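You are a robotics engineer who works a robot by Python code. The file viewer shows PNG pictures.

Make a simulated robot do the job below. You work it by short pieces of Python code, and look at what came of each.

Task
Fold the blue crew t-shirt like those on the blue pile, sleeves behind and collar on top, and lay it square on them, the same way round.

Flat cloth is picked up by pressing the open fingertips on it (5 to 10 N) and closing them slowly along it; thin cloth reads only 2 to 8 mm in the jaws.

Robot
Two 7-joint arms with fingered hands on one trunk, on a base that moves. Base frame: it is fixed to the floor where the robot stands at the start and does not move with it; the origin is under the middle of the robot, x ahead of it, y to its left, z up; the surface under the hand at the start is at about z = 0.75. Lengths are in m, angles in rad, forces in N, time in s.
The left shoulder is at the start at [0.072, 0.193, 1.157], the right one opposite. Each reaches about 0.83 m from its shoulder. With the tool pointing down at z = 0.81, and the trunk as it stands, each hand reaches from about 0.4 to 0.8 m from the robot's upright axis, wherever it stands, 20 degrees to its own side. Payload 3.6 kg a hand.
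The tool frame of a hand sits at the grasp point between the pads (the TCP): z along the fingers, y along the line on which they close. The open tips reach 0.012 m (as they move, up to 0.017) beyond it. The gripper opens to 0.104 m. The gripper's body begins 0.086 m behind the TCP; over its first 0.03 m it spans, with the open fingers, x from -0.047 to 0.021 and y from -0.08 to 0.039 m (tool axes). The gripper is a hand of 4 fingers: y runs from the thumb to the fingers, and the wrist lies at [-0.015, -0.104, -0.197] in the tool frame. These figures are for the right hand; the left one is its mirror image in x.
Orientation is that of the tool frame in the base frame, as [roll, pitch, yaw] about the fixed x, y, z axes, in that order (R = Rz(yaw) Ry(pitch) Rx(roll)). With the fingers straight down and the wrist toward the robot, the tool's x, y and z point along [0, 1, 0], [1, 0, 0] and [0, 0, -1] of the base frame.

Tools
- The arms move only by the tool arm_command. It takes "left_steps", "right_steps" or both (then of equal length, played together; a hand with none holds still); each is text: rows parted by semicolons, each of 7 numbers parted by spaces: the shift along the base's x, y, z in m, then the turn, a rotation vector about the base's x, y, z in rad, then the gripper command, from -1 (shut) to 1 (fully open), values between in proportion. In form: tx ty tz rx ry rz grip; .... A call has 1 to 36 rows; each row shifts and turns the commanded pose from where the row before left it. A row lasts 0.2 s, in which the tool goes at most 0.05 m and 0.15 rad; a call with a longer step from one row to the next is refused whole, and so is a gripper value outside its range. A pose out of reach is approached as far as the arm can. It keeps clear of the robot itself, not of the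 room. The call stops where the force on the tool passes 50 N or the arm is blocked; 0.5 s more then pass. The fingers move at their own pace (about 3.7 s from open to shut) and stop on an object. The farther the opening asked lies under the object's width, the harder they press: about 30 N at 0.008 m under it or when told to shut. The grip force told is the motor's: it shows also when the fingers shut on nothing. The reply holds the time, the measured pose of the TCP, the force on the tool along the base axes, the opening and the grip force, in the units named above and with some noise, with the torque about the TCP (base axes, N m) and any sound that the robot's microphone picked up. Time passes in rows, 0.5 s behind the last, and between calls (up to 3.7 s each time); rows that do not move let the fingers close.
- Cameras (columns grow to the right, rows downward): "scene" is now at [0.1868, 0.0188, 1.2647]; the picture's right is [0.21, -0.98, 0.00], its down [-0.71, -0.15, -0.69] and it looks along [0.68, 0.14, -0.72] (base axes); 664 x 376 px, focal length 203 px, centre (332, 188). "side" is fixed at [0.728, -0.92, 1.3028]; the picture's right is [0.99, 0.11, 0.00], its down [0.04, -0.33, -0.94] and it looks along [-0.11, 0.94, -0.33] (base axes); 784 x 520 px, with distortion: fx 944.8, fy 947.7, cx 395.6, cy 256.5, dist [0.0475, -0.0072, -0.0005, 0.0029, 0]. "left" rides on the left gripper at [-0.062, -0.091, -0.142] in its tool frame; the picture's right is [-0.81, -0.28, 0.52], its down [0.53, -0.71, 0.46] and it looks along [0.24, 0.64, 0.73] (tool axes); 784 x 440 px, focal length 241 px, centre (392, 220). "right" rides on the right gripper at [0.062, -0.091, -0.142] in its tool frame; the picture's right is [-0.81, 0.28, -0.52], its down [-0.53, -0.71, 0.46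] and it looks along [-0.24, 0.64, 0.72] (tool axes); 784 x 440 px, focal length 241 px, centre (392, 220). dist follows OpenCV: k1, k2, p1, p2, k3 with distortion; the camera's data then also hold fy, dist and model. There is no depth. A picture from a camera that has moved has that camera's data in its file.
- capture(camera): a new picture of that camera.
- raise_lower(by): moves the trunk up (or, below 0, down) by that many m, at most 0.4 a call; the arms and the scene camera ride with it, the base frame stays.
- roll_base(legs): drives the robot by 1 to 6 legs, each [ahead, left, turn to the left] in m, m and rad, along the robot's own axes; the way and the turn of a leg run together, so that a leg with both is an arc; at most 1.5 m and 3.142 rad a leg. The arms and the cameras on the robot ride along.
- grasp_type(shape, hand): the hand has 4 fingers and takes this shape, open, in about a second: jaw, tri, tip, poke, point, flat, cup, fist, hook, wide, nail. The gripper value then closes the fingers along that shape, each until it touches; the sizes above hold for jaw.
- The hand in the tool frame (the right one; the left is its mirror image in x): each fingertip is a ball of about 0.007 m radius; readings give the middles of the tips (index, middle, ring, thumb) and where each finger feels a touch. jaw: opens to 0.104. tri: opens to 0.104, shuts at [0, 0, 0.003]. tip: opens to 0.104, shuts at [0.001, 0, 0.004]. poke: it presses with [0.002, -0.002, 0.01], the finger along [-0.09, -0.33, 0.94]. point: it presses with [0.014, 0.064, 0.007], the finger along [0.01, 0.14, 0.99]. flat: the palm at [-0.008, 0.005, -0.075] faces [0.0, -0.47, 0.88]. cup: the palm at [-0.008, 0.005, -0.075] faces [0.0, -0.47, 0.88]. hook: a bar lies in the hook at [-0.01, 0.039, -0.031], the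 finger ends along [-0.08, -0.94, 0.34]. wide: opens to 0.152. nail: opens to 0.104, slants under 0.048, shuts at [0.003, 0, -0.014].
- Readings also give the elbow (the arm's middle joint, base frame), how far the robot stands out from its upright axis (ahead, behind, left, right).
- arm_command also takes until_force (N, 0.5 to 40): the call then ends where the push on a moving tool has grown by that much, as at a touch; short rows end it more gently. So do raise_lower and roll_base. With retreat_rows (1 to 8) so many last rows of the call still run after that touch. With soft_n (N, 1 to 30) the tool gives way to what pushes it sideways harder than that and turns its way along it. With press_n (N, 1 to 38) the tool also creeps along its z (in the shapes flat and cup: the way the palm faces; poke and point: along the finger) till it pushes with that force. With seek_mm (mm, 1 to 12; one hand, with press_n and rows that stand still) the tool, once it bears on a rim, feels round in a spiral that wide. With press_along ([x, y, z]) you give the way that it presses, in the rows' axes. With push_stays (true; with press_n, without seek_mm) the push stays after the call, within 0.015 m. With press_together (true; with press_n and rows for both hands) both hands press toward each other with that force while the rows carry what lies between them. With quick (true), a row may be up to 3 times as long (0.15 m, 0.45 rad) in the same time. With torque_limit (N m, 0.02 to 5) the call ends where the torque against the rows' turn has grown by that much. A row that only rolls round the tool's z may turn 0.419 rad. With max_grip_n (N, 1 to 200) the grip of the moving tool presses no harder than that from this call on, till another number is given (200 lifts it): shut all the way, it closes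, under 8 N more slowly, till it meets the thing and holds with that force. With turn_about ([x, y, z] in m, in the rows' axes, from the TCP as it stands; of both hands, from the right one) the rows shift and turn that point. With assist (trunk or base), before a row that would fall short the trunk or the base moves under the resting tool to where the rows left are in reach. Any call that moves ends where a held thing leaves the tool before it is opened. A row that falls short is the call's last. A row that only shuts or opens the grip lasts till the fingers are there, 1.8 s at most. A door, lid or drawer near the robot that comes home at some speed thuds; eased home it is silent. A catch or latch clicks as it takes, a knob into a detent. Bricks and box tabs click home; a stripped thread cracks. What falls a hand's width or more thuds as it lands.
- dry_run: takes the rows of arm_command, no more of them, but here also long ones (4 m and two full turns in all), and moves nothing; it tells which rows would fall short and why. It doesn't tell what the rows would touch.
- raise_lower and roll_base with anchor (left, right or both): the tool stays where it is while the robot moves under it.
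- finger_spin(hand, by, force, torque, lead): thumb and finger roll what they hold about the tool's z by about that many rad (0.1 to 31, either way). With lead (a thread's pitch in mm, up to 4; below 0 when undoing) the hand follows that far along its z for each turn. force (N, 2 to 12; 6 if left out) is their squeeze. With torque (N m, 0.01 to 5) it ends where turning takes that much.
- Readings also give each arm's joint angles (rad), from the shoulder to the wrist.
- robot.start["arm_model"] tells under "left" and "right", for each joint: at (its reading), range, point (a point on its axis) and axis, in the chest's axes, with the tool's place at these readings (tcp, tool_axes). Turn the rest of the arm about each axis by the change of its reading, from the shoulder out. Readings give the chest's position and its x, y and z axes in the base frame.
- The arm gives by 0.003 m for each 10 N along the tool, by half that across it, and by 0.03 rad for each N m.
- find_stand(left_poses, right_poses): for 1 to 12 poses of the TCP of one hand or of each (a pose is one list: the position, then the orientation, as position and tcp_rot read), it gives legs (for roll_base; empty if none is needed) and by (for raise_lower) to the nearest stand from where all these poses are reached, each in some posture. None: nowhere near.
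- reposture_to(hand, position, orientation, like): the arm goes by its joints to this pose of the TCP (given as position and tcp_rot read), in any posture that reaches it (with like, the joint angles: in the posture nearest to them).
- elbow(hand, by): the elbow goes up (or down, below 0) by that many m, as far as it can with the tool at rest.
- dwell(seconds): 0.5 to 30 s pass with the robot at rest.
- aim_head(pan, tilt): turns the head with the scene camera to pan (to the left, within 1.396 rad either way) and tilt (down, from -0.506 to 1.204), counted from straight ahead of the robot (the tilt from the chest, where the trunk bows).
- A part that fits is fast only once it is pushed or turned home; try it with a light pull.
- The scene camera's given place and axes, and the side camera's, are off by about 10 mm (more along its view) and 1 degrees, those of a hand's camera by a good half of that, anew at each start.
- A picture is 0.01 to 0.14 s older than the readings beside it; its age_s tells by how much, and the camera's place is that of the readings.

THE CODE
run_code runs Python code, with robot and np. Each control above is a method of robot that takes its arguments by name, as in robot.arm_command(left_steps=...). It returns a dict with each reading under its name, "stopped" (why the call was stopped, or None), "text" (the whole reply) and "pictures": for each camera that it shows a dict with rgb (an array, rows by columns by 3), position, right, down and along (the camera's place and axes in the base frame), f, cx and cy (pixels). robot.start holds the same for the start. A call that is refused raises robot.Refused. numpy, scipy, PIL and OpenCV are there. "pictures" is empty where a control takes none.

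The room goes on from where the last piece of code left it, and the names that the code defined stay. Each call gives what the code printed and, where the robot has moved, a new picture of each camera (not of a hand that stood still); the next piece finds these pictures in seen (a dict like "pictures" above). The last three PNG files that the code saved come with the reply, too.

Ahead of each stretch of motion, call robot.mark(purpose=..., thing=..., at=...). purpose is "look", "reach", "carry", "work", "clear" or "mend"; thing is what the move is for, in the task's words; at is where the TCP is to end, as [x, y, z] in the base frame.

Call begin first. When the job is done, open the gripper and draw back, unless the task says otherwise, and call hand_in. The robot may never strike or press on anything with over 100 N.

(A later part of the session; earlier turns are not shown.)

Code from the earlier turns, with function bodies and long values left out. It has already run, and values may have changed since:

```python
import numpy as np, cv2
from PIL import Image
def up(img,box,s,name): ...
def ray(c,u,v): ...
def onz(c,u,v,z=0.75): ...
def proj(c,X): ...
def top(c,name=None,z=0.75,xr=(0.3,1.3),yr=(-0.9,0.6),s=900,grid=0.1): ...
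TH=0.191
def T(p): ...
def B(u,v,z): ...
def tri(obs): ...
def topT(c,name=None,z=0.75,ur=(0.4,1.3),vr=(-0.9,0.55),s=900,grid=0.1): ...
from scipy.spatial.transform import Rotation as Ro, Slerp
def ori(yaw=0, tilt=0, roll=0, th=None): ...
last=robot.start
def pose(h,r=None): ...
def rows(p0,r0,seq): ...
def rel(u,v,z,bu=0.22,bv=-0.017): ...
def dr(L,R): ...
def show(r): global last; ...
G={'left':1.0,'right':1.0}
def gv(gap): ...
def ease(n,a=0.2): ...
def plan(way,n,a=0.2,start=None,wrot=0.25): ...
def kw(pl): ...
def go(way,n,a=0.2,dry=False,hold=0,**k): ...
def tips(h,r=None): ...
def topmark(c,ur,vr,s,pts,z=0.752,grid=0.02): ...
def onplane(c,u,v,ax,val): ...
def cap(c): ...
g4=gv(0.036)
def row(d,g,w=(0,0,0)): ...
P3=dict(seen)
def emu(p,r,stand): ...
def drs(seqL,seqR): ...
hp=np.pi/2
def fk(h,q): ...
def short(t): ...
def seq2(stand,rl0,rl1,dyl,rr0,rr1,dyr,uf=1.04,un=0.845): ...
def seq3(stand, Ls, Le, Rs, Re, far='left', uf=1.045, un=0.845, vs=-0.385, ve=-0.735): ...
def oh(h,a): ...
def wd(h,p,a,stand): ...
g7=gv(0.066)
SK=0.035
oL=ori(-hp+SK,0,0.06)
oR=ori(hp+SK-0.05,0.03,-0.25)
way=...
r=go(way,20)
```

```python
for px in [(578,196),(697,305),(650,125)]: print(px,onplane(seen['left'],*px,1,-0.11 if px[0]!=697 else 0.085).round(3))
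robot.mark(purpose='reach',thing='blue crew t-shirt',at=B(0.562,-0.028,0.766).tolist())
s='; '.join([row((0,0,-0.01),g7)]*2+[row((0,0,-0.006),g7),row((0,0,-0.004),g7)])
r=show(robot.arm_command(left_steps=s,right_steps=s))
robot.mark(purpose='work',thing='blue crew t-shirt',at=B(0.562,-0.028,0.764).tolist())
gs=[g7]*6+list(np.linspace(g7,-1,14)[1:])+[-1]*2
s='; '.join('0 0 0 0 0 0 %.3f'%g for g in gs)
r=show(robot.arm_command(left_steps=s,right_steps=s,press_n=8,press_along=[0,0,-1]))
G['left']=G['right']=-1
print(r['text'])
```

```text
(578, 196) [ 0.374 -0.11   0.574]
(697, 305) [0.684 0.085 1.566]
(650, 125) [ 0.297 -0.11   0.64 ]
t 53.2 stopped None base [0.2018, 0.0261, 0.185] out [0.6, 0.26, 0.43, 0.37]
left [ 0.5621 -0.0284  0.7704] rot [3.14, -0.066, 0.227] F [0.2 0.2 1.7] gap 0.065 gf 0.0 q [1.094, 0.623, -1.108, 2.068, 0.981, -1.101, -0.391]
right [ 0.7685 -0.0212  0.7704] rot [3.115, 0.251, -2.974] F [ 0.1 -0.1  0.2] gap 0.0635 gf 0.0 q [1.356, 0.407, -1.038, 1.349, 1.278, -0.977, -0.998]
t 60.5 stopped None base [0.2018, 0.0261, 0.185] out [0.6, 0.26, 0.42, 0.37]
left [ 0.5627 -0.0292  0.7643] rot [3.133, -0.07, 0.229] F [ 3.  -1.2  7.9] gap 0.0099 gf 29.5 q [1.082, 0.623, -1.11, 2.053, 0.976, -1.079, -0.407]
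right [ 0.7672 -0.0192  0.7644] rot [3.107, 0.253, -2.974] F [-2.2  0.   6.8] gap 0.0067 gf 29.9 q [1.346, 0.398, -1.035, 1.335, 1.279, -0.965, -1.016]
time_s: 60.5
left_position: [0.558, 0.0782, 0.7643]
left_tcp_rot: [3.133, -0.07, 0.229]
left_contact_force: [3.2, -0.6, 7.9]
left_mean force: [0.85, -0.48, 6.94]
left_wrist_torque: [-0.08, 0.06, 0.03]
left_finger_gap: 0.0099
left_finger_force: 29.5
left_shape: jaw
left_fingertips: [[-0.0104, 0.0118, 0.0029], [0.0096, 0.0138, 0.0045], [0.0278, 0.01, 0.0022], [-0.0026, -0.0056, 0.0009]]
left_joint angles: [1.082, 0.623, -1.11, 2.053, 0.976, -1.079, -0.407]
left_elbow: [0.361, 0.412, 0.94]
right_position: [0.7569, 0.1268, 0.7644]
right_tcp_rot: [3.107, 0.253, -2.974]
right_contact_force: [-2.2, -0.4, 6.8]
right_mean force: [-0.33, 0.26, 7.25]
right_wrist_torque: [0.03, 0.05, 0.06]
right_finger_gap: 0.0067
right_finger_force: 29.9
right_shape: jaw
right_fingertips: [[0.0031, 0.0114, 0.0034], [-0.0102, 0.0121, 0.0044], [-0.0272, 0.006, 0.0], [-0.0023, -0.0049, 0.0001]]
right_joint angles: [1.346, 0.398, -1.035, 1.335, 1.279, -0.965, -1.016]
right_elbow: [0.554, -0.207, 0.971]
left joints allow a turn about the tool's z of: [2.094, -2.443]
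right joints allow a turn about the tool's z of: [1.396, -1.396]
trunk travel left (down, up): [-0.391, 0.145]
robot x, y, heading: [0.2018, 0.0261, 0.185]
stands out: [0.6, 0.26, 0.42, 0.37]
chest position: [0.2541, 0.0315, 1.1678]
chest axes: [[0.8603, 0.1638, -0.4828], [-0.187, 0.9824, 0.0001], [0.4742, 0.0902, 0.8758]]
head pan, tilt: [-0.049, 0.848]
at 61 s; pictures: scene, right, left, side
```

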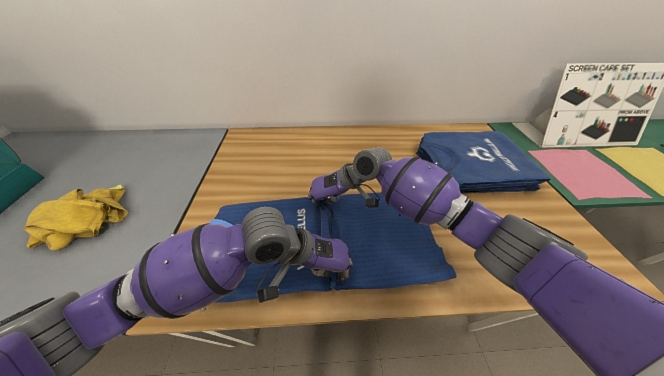

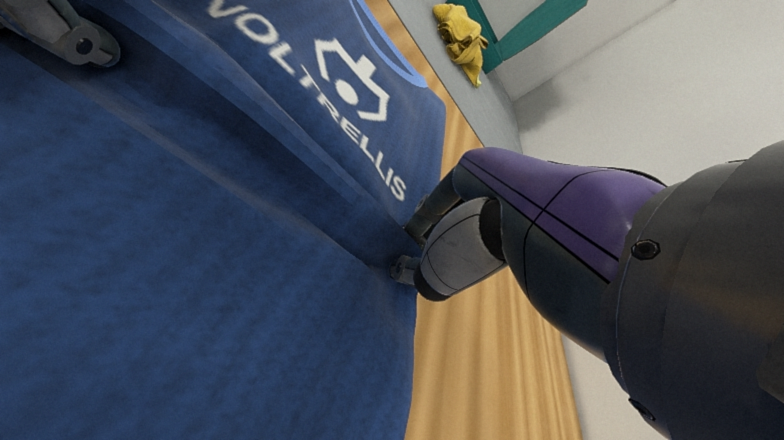

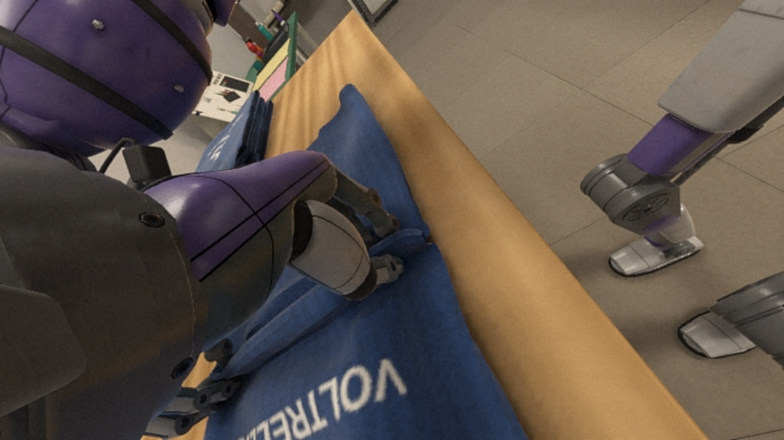

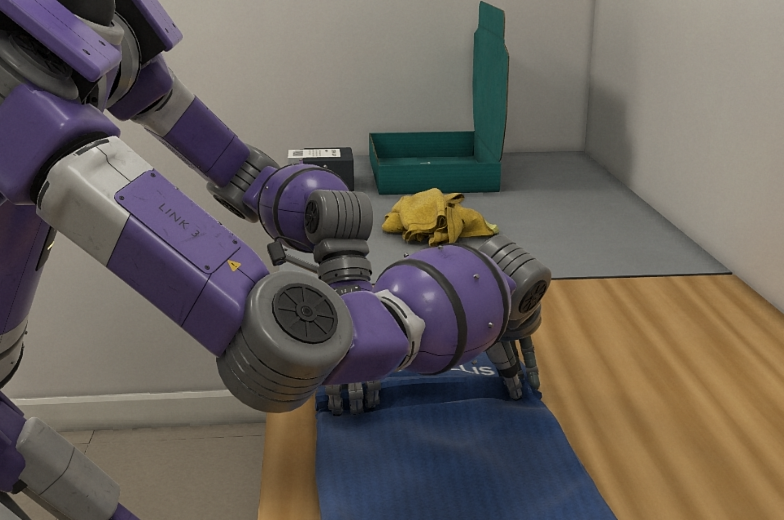

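```python
robot.mark(purpose='carry',thing='blue crew t-shirt',at=B(0.58,-0.028,0.92).tolist())
r=go({'left':[((0.575,-0.028,0.92),oL,-1)],'right':[((0.78,-0.021,0.92),oR,-1)]},10,a=0.3)
```

```text
t 63.3 stopped None base [0.2018, 0.0261, 0.185] out [0.62, 0.26, 0.42, 0.38]
left [ 0.5735 -0.0272  0.9162] rot [-3.134, -0.051, 0.218] F [ 0.4  0.2 -0.5] gap 0.0067 gf 29.7 q [1.372, 0.581, -0.944, 2.22, 1.253, -1.403, -0.187]
right [ 0.7816 -0.0228  0.917 ] rot [3.113, 0.253, -2.974] F [-0.1 -0.2 -0.3] gap 0.0049 gf 29.5 q [1.571, 0.429, -0.942, 1.492, 1.342, -1.237, -0.81]
at 63 s; pictures: scene, right, left, side
```

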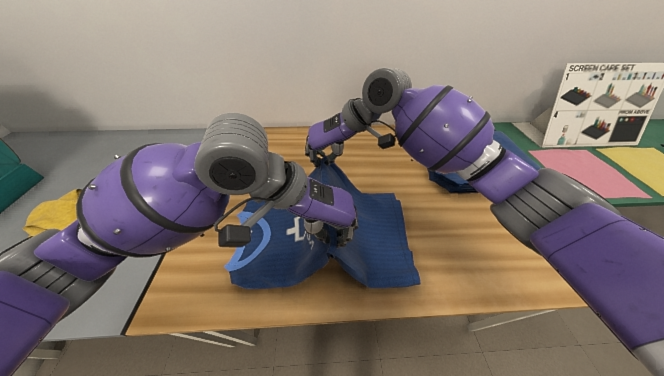

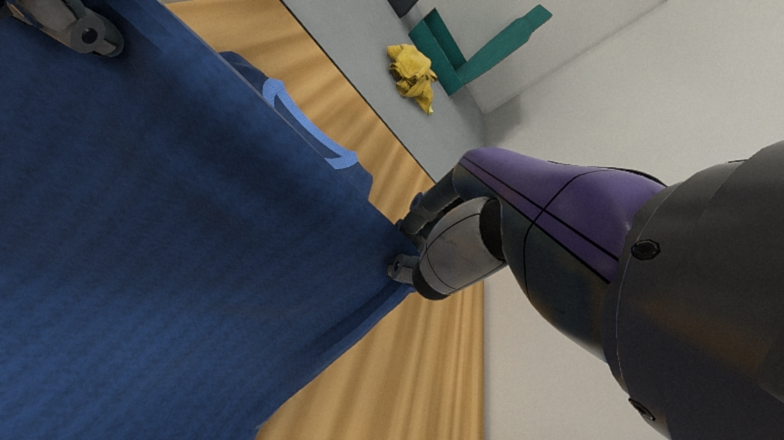

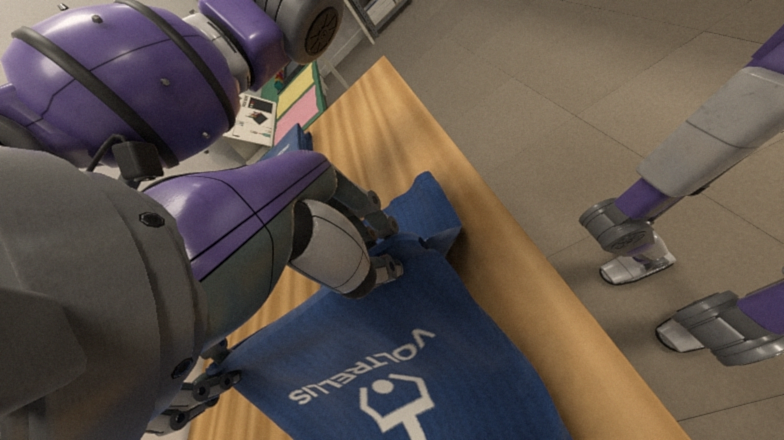

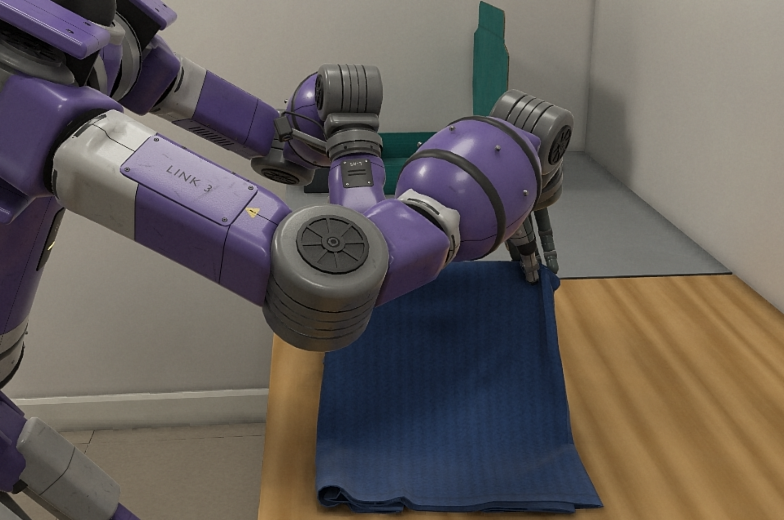

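```python
def gam(im,g=0.6): return (255*(im/255.)**g).astype(np.uint8)
up(gam(seen['side']['rgb']),(290,230,630,520),3.5,'a.png')
up(gam(seen['scene']['rgb']),(210,130,440,300),5,'b.png')
up(gam(seen['left']['rgb']),(330,150,520,340),5,'c.png')
print(last['left_fingertips'],last['right_fingertips'])
```

```text
[[-0.0109, 0.0114, 0.0038], [0.0096, 0.0138, 0.0045], [0.0281, 0.0076, 0.0007], [-0.0007, -0.0056, 0.0008]] [[0.0065, 0.0108, 0.0041], [-0.01, 0.0116, 0.004], [-0.0265, 0.0038, 0.0011], [0.0006, -0.0048, 0.0006]]
at 63 s; pictures: a.png, b.png, c.png
```

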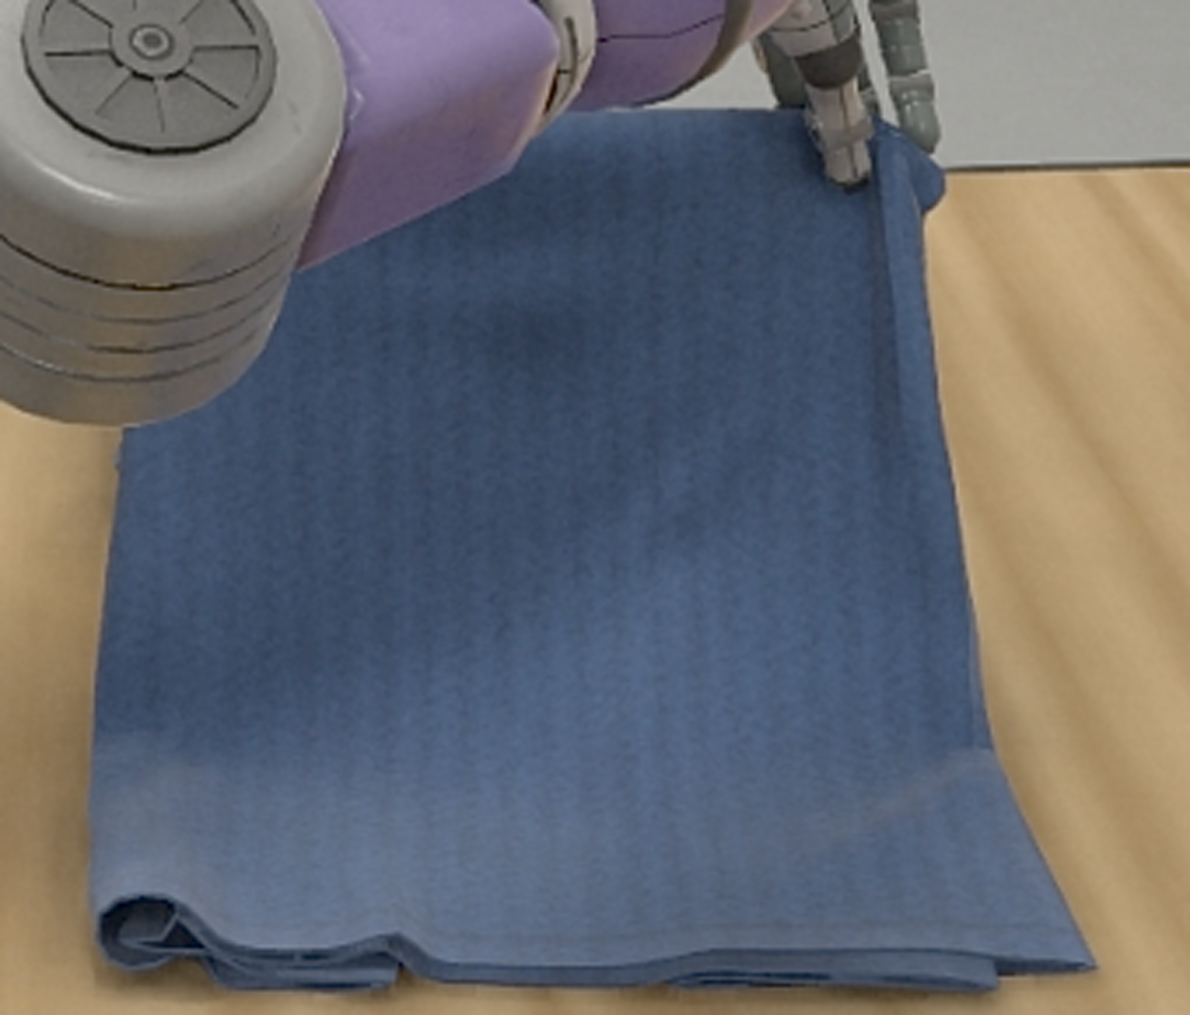

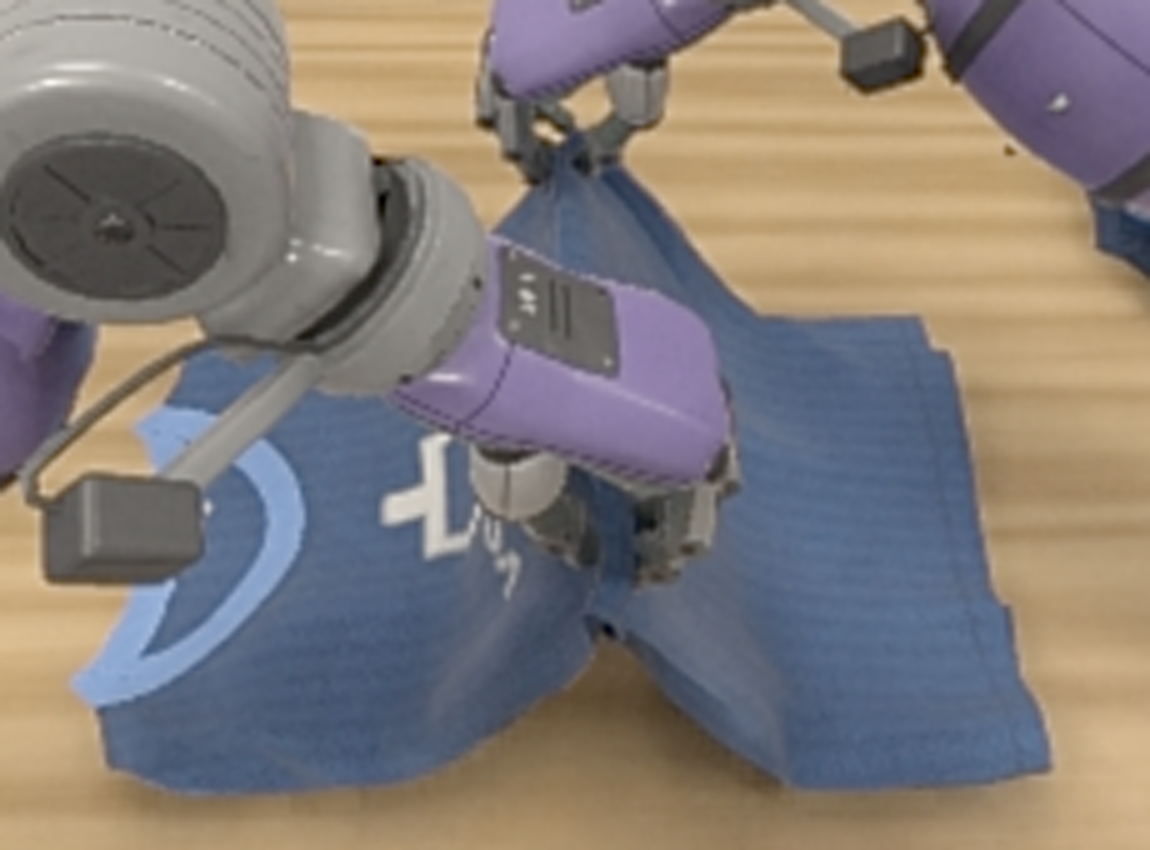

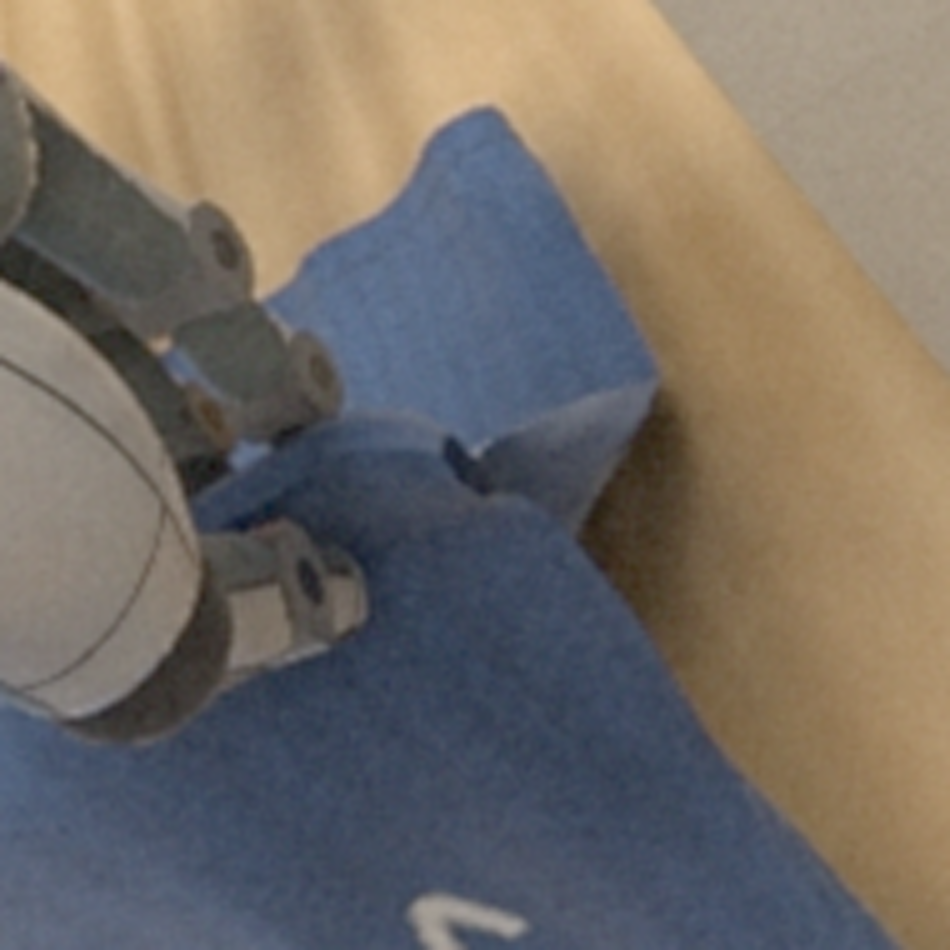

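```python
STAND=(0.293,-0.585,0.18)
def viaT(p,r,stand=STAND):
    pb,rb=emu(p,r,stand); return tuple(T(pb)),rb
UN,UFAR=0.838,1.046
Ls=(0,0,0.1);Rs=(0.15,0.45,0.55)
pL,rL=viaT((UN,-0.385,1.165),oh('left',Ls)); pR,rR=viaT((UFAR,-0.385,1.165),oh('right',Rs))
print(np.round(pL,3),np.round(pR,3), wd('right',(UFAR,-0.385,1.165),Rs,STAND))
way={'left':[((0.605,-0.022,1.08),oL,-1),(pL,rL,-1)],'right':[((0.813,-0.018,1.08),oh('right',(0.08,0.15,0.33)),-1),(pR,rR,-1)]}
robot.mark(purpose='carry',thing='blue crew t-shirt',at=B(*pL).tolist())
r=go(way,22,a=0.25)
```

```text
[0.776 0.083 1.165] [0.98  0.045 1.165] 0.5900583748992247
t 68.6 stopped None base [0.2018, 0.0261, 0.185] out [0.81, 0.26, 0.37, 0.26]
left [0.7761 0.0837 1.1645] rot [-3.138, -0.105, 0.012] F [ 0.4 -0.2 -0.6] gap 0.0067 gf 29.8 q [2.138, 0.398, -0.845, 1.009, 1.765, -1.847, -1.009]
right [0.9801 0.0453 1.1641] rot [2.627, 0.492, 2.738] F [-0.7 -0.2 -0.4] gap 0.0046 gf 30.5 q [2.07, -0.017, -0.761, 0.597, 1.264, -0.836, -0.929]
at 69 s; pictures: scene, right, left, side
```

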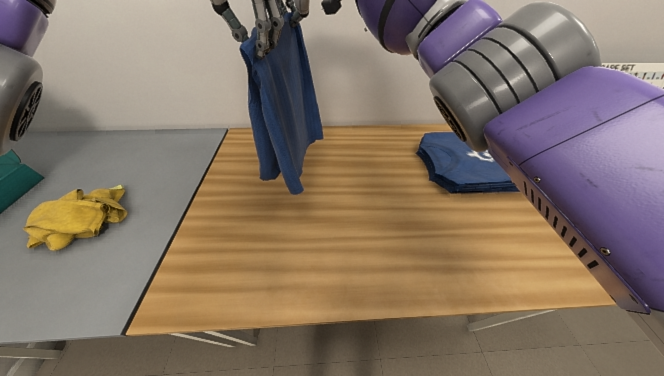

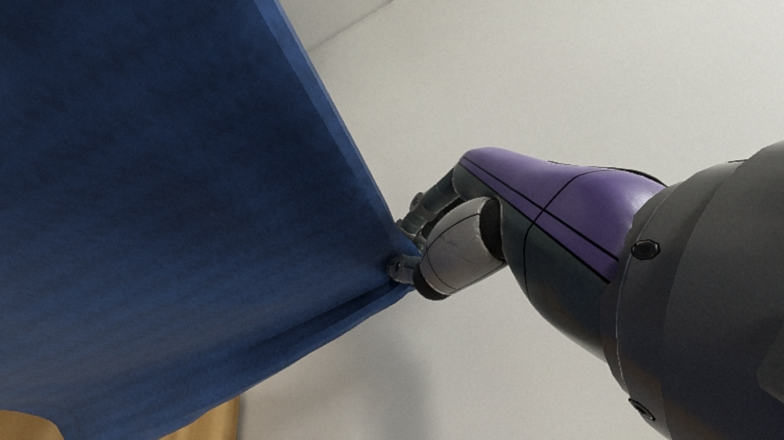

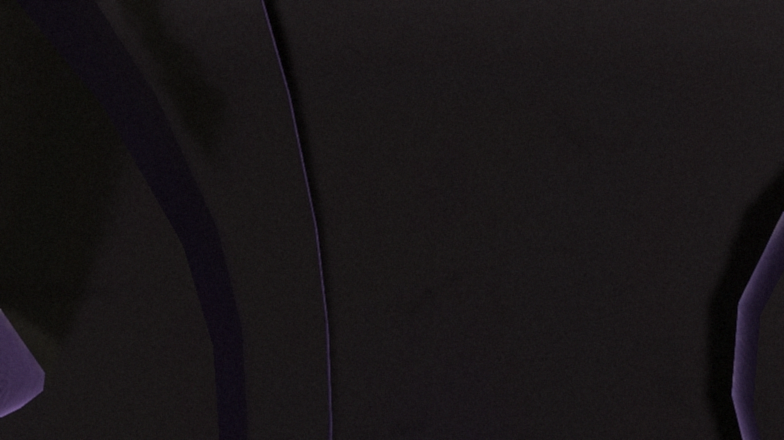

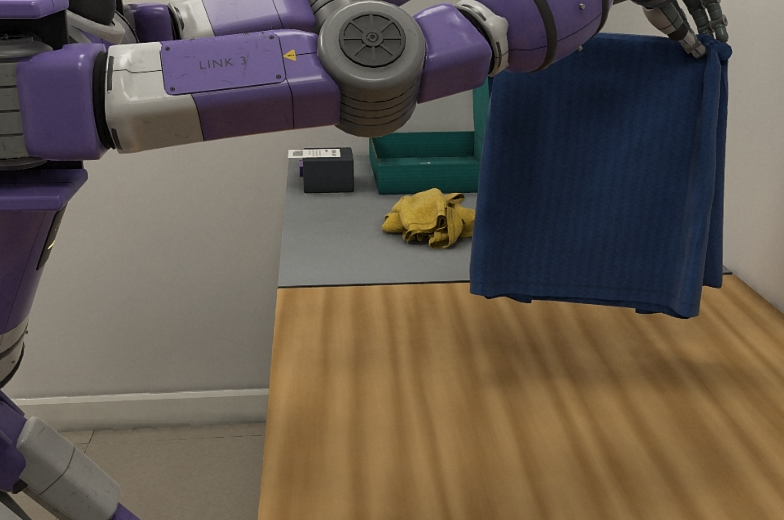

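```python
up(gam(seen['side']['rgb']),(440,10,760,340),3.3,'a.png')
up(gam(seen['scene']['rgb']),(200,0,370,210),5,'b.png')
S_,D_=seen['scene'],seen['side']
for k,o in {'hem near':[(S_,297,193),(D_,472,293)],'hem far':[(S_,322,138),(D_,697,317)],'shoulder far':[(D_,721,287),(D_,721,287.1)]}.items():
    if k=='shoulder far': print(onplane(D_,721,287,1,0.06));continue
    X,e=tri(o); print(k,T(X).round(3),e)
print('near shoulder',onplane(S_,266,180,0,0.745))
print(last['text'])
```

```text
hem near [0.72  0.049 0.872] [array([-0.1, -0.3]), array([-0.5,  0.4])]
hem far [ 0.98  -0.018  0.857] [array([-0.2, -1.2]), array([-2. ,  2.8])]
[1.04271396 0.06       0.86714092]
near shoulder [0.745      0.12418199 0.89637608]
time_s: 68.6
left_position: [0.7461, 0.2295, 1.1645]
left_tcp_rot: [-3.138, -0.105, 0.012]
left_contact_force: [0.4, -0.1, -0.6]
left_wrist_torque: [0.04, 0.01, 0.03]
left_finger_gap: 0.0067
left_finger_force: 29.8
left_shape: jaw
left_fingertips: [[-0.0109, 0.0114, 0.0038], [0.0096, 0.0138, 0.0045], [0.0281, 0.0076, 0.0007], [-0.0023, -0.0065, 0.0012]]
left_joint angles: [2.138, 0.398, -0.845, 1.009, 1.765, -1.847, -1.009]
left_elbow: [0.506, 0.378, 1.197]
right_position: [0.9537, 0.2305, 1.1641]
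right_tcp_rot: [2.627, 0.492, 2.738]
right_contact_force: [-0.7, -0.3, -0.4]
right_wrist_torque: [0.01, 0.03, 0.04]
right_finger_gap: 0.0046
right_finger_force: 30.5
right_shape: jaw
right_fingertips: [[0.0084, 0.0106, 0.0035], [-0.0095, 0.0123, 0.006], [-0.0265, 0.0038, 0.0011], [0.0006, -0.0048, 0.0006]]
right_joint angles: [2.07, -0.017, -0.761, 0.597, 1.264, -0.836, -0.929]
right_elbow: [0.609, -0.071, 1.179]
left joints allow a turn about the tool's z of: [0.349, -3.665]
right joints allow a turn about the tool's z of: [1.047, 0.0]
trunk travel left (down, up): [-0.391, 0.145]
robot x, y, heading: [0.2018, 0.0261, 0.185]
stands out: [0.81, 0.26, 0.37, 0.26]
chest position: [0.255, 0.0319, 1.1685]
chest axes: [[0.8604, 0.1638, -0.4827], [-0.187, 0.9824, -0.0001], [0.4741, 0.0904, 0.8758]]
head pan, tilt: [-0.049, 0.848]
at 69 s; pictures: a.png, b.png
```

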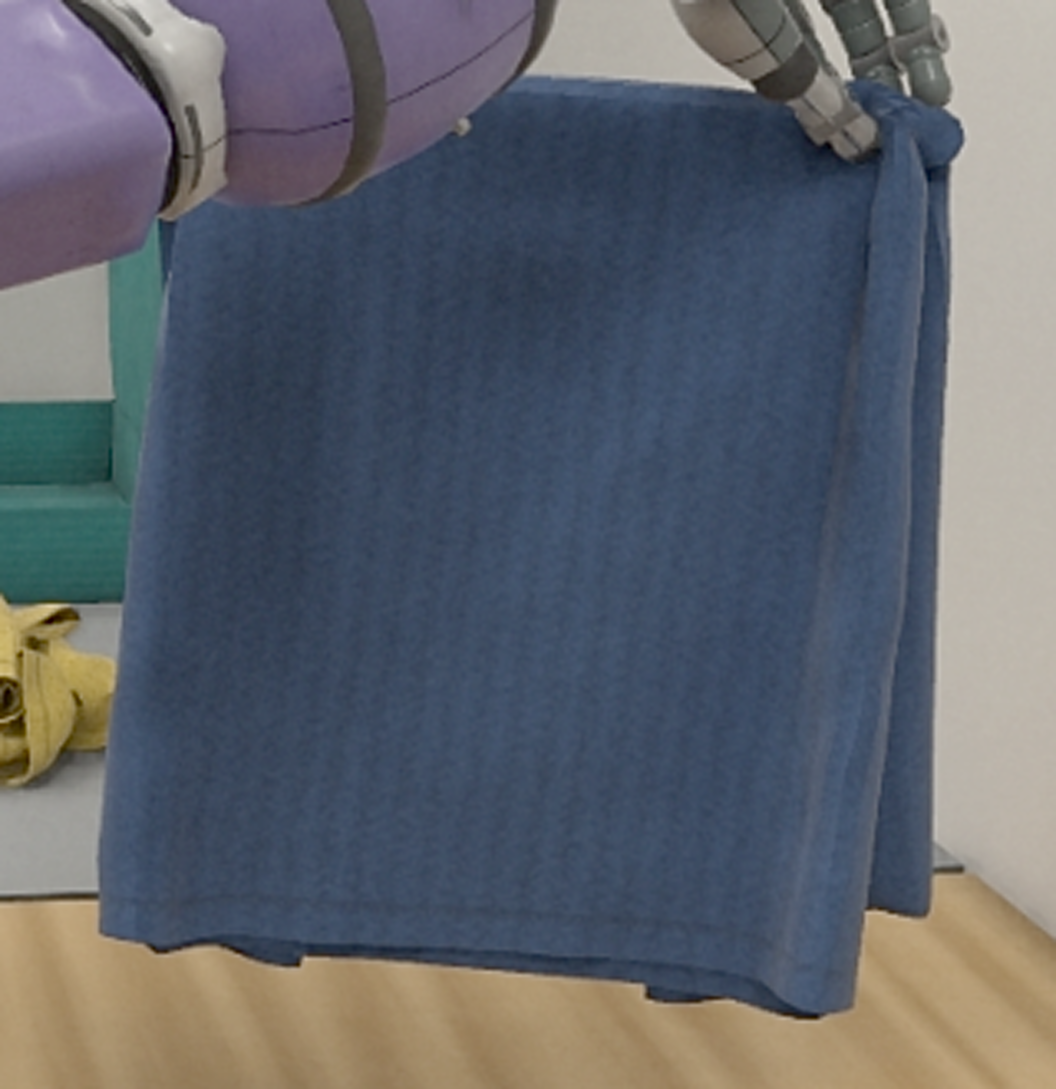

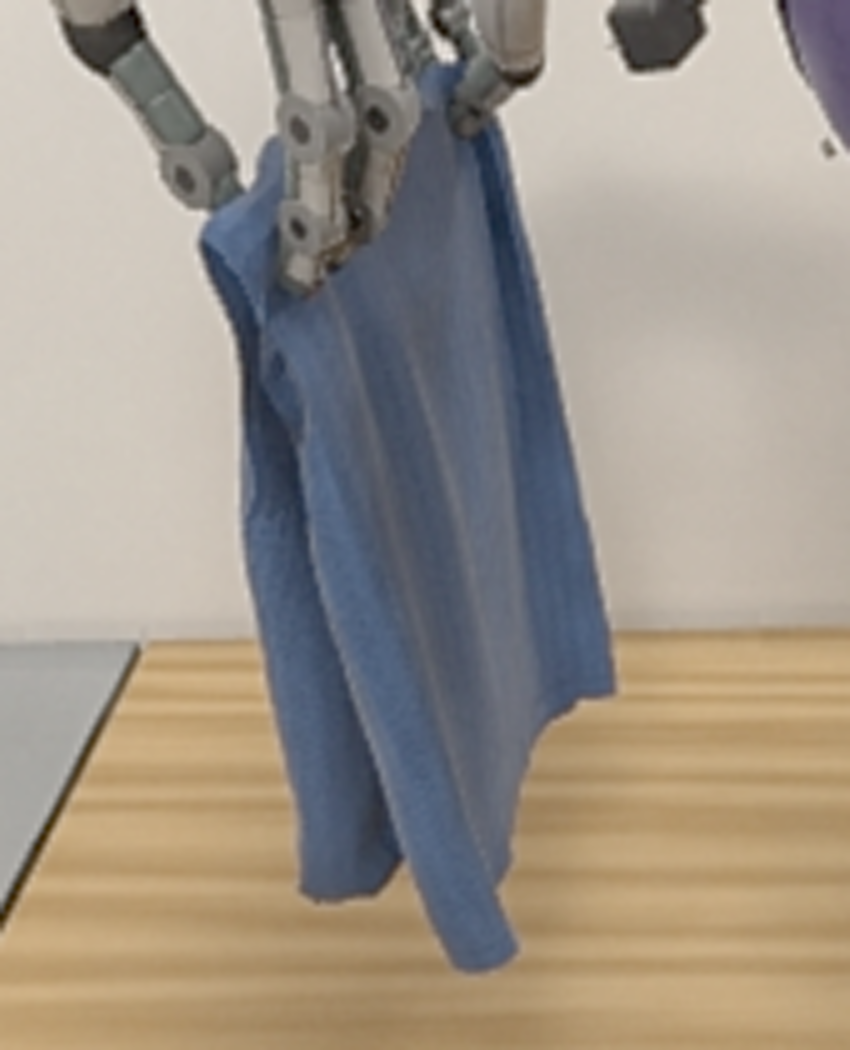

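```python
bx,by,bh=last['robot x, y, heading']
tgt=B(0.303,-0.582,0); th=TH+0.18-bh
d=Ro.from_euler('z',-bh).apply(tgt-np.array([bx,by,0]))[:2]
Vm=np.array([[np.sin(th)/th,-(1-np.cos(th))/th],[(1-np.cos(th))/th,np.sin(th)/th]])
al=np.linalg.solve(Vm,d); print(al,th)
robot.mark(purpose='carry',thing='blue crew t-shirt',at=B(0.848,-0.382,1.165).tolist())
r=show(robot.roll_base(legs=[[float(al[0]),float(al[1]),float(th)]]))
print(T([*r['robot x, y, heading'][:2],0]),r['robot x, y, heading'][2]-TH)
```

```text
[ 0.05014128 -0.57667483] 0.186
t 78.3 stopped stopped in leg 1: the robot was blocked (the scanner: something stands in the base's way); the commanded pose is now the measured one base [0.404, -0.4884, 0.385] out [0.81, 0.26, 0.37, 0.26]
left [ 0.8465 -0.339   1.1644] rot [-3.136, -0.105, 0.214] F [ 1.   0.1 -0.7] gap 0.0067 gf 30.0 q [2.136, 0.398, -0.845, 1.011, 1.765, -1.847, -1.007]
right [ 1.0541 -0.3358  1.1638] rot [2.629, 0.492, 2.941] F [-0.5 -0.1 -0.3] gap 0.0049 gf 30.1 q [2.07, -0.017, -0.763, 0.599, 1.262, -0.836, -0.927]
[ 0.30393496 -0.55621408  0.        ] 0.194
at 78 s; pictures: scene, right, left, side
```

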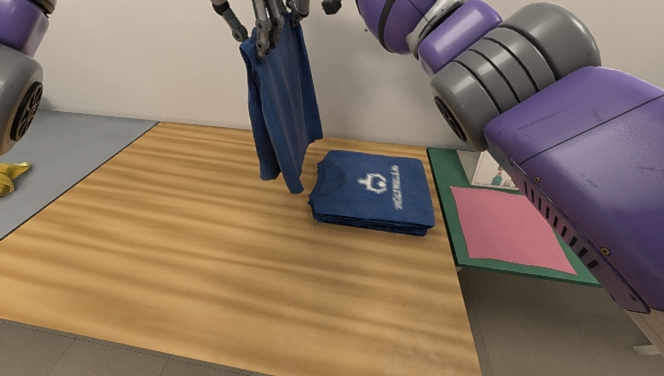

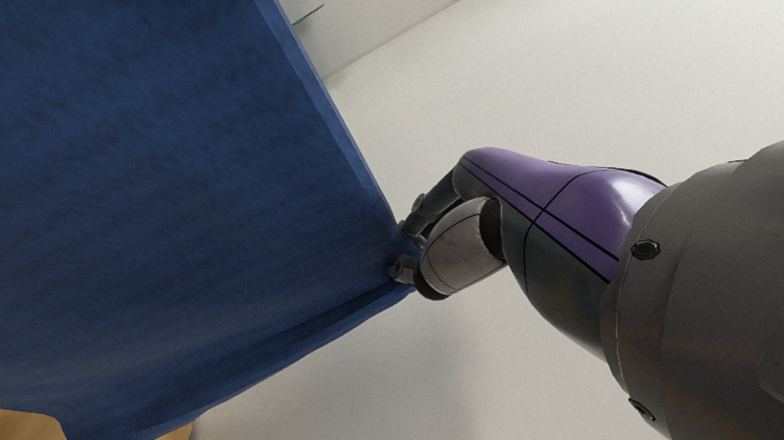

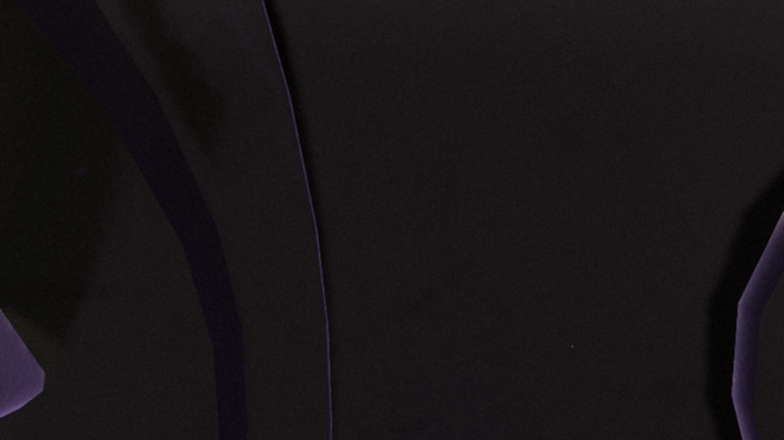

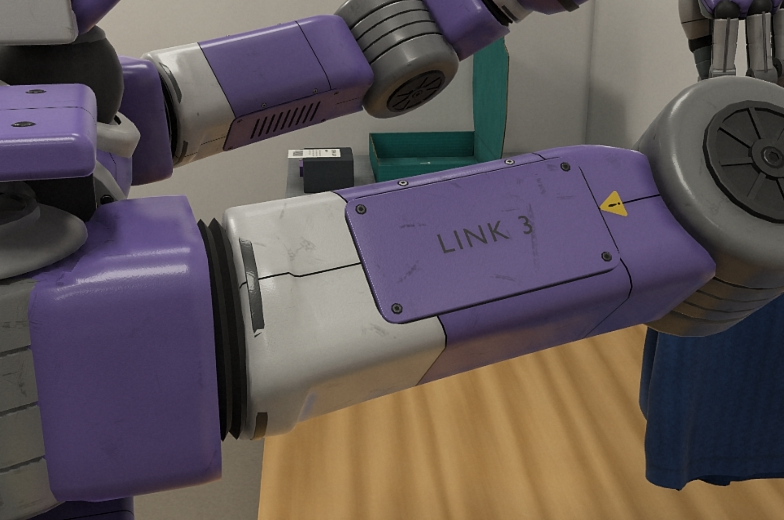

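```python
P4=dict(seen); print(last['text'][:200])
ims=[]
for z in (0.788,0.798):
    ims.append(np.vstack([topT(c,None,z=z,ur=(0.76,1.12),vr=(-0.8,-0.34),s=1600,grid=0.05) for c in (P4['scene'],P3['scene'])]))
Image.fromarray(gam(np.hstack(ims),0.75)).save('a.png')
topT(P4['scene'],'b.png',z=0.75,ur=(0.42,1.28),vr=(-0.9,0.0),s=1100,grid=0.05);
```

```text
time_s: 78.3
left_position: [0.8955, -0.1721, 1.1644]
left_tcp_rot: [-3.136, -0.105, 0.214]
left_contact_force: [1.0, 0.3, -0.7]
left_wrist_torque: [-0.01, 0.08, -0.03]
left_finger_gap: 0.0067
left_fi
at 78 s; pictures: a.png, b.png
```

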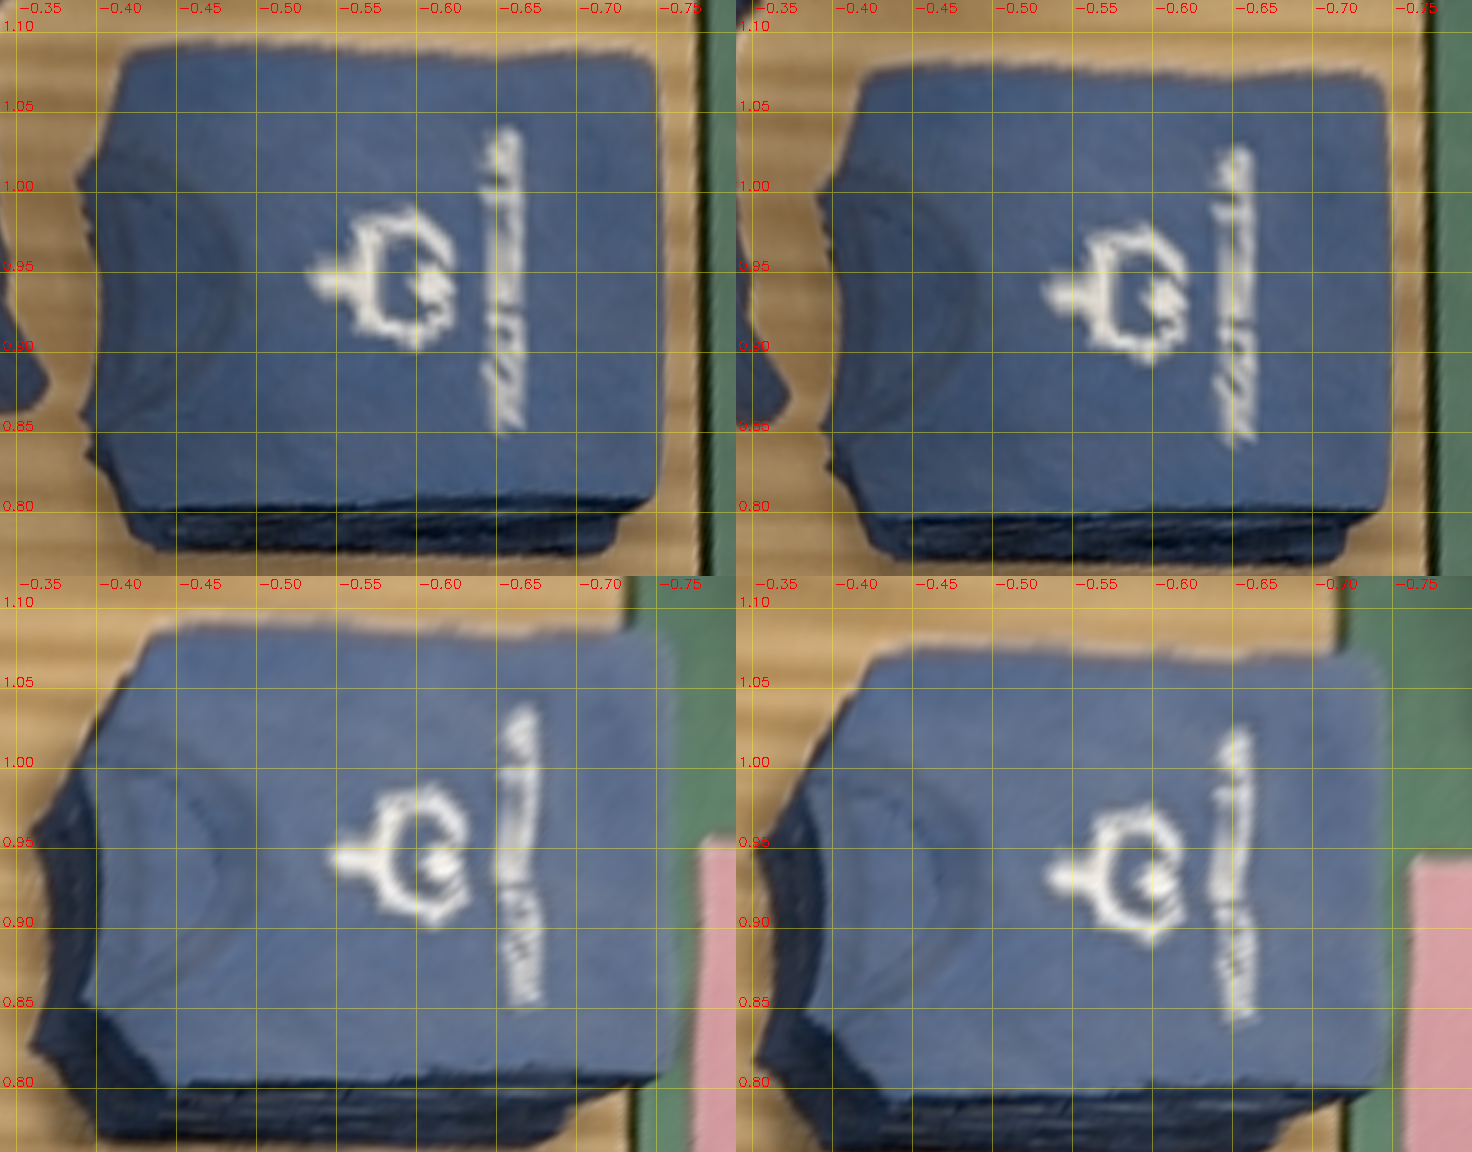

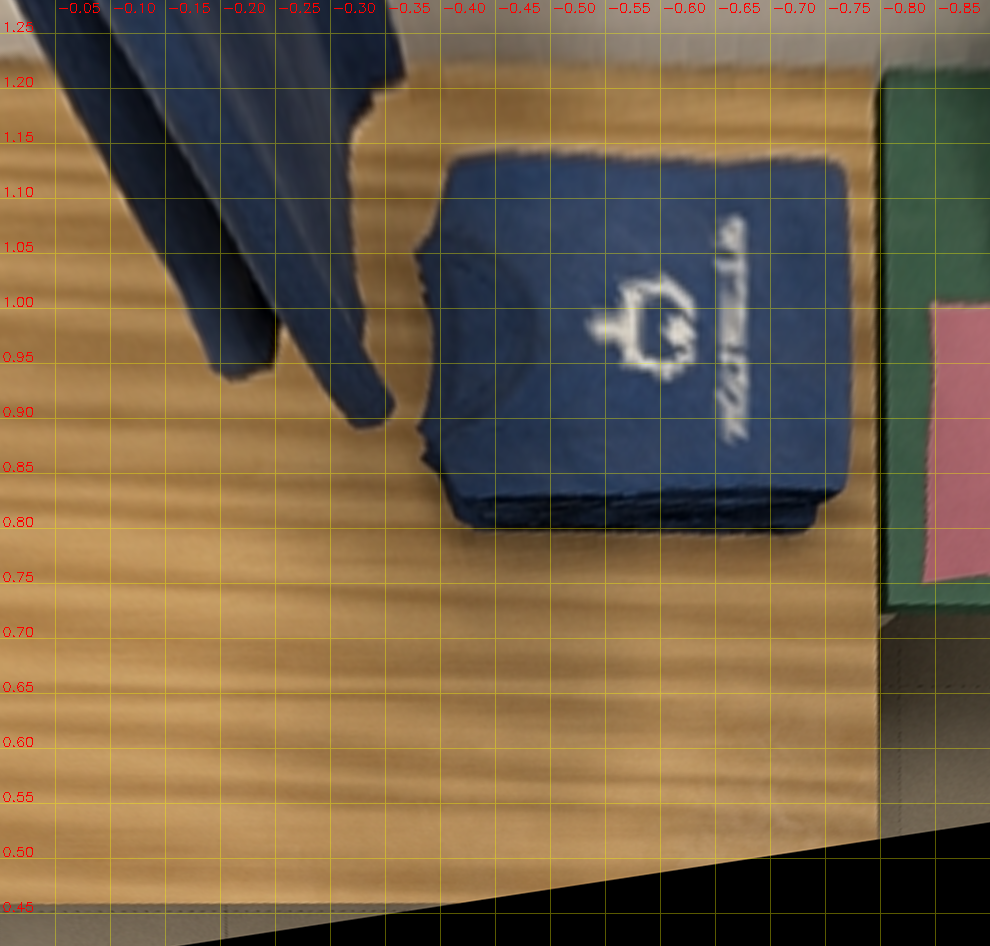

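```python
def dp(v,z,f,un=0.838,du=0):
    La=np.array((0.0,0,0.1))*(1-f)+np.array((0.02,-0.12,0.22))*f
    Ra=np.array((0.15,0.45,0.55))*(1-f)+np.array((0.15,0.3,0.55))*f
    return ((un+du,v-0.002,z),oh('left',La),-1),((un+du+0.207,v+0.003,z),oh('right',Ra),-1)
def wy(*ps): return {'left':[p[0] for p in ps],'right':[p[1] for p in ps]}
full=wy(dp(-0.38,1.105,0.05,du=0.004),dp(-0.49,1.062,0.3),dp(-0.62,0.94,0.65),dp(-0.735,0.815,1))
go(full,30,dry=True)
robot.mark(purpose='carry',thing='blue crew t-shirt',at=B(0.838,-0.49,1.062).tolist())
r=go(wy(dp(-0.375,1.108,0.05,du=0.004),dp(-0.43,1.085,0.17,du=0.002),dp(-0.49,1.058,0.3)),15,a=0.25)
if r:
    up(gam(cap('scene')['rgb'],0.7),(220,20,480,260),4.5,'a.png')
```

```text
DRY every row is in reach

t 81.6 stopped None base [0.404, -0.4885, 0.385] out [0.77, 0.26, 0.33, 0.38]
left [ 0.8378 -0.492   1.0575] rot [-3.11, -0.136, 0.195] F [ 0.8  0.3 -0.5] gap 0.0061 gf 29.8 q [1.904, 0.262, -0.956, 1.381, 1.599, -1.545, -0.74]
right [ 1.0448 -0.4866  1.0576] rot [2.672, 0.5, 2.943] F [-0.7  0.2 -0.2] gap 0.0049 gf 29.9 q [1.679, 0.436, -0.714, 1.218, 1.272, -0.887, -0.869]
at 82 s; pictures: scene, right, left, side, a.png
```

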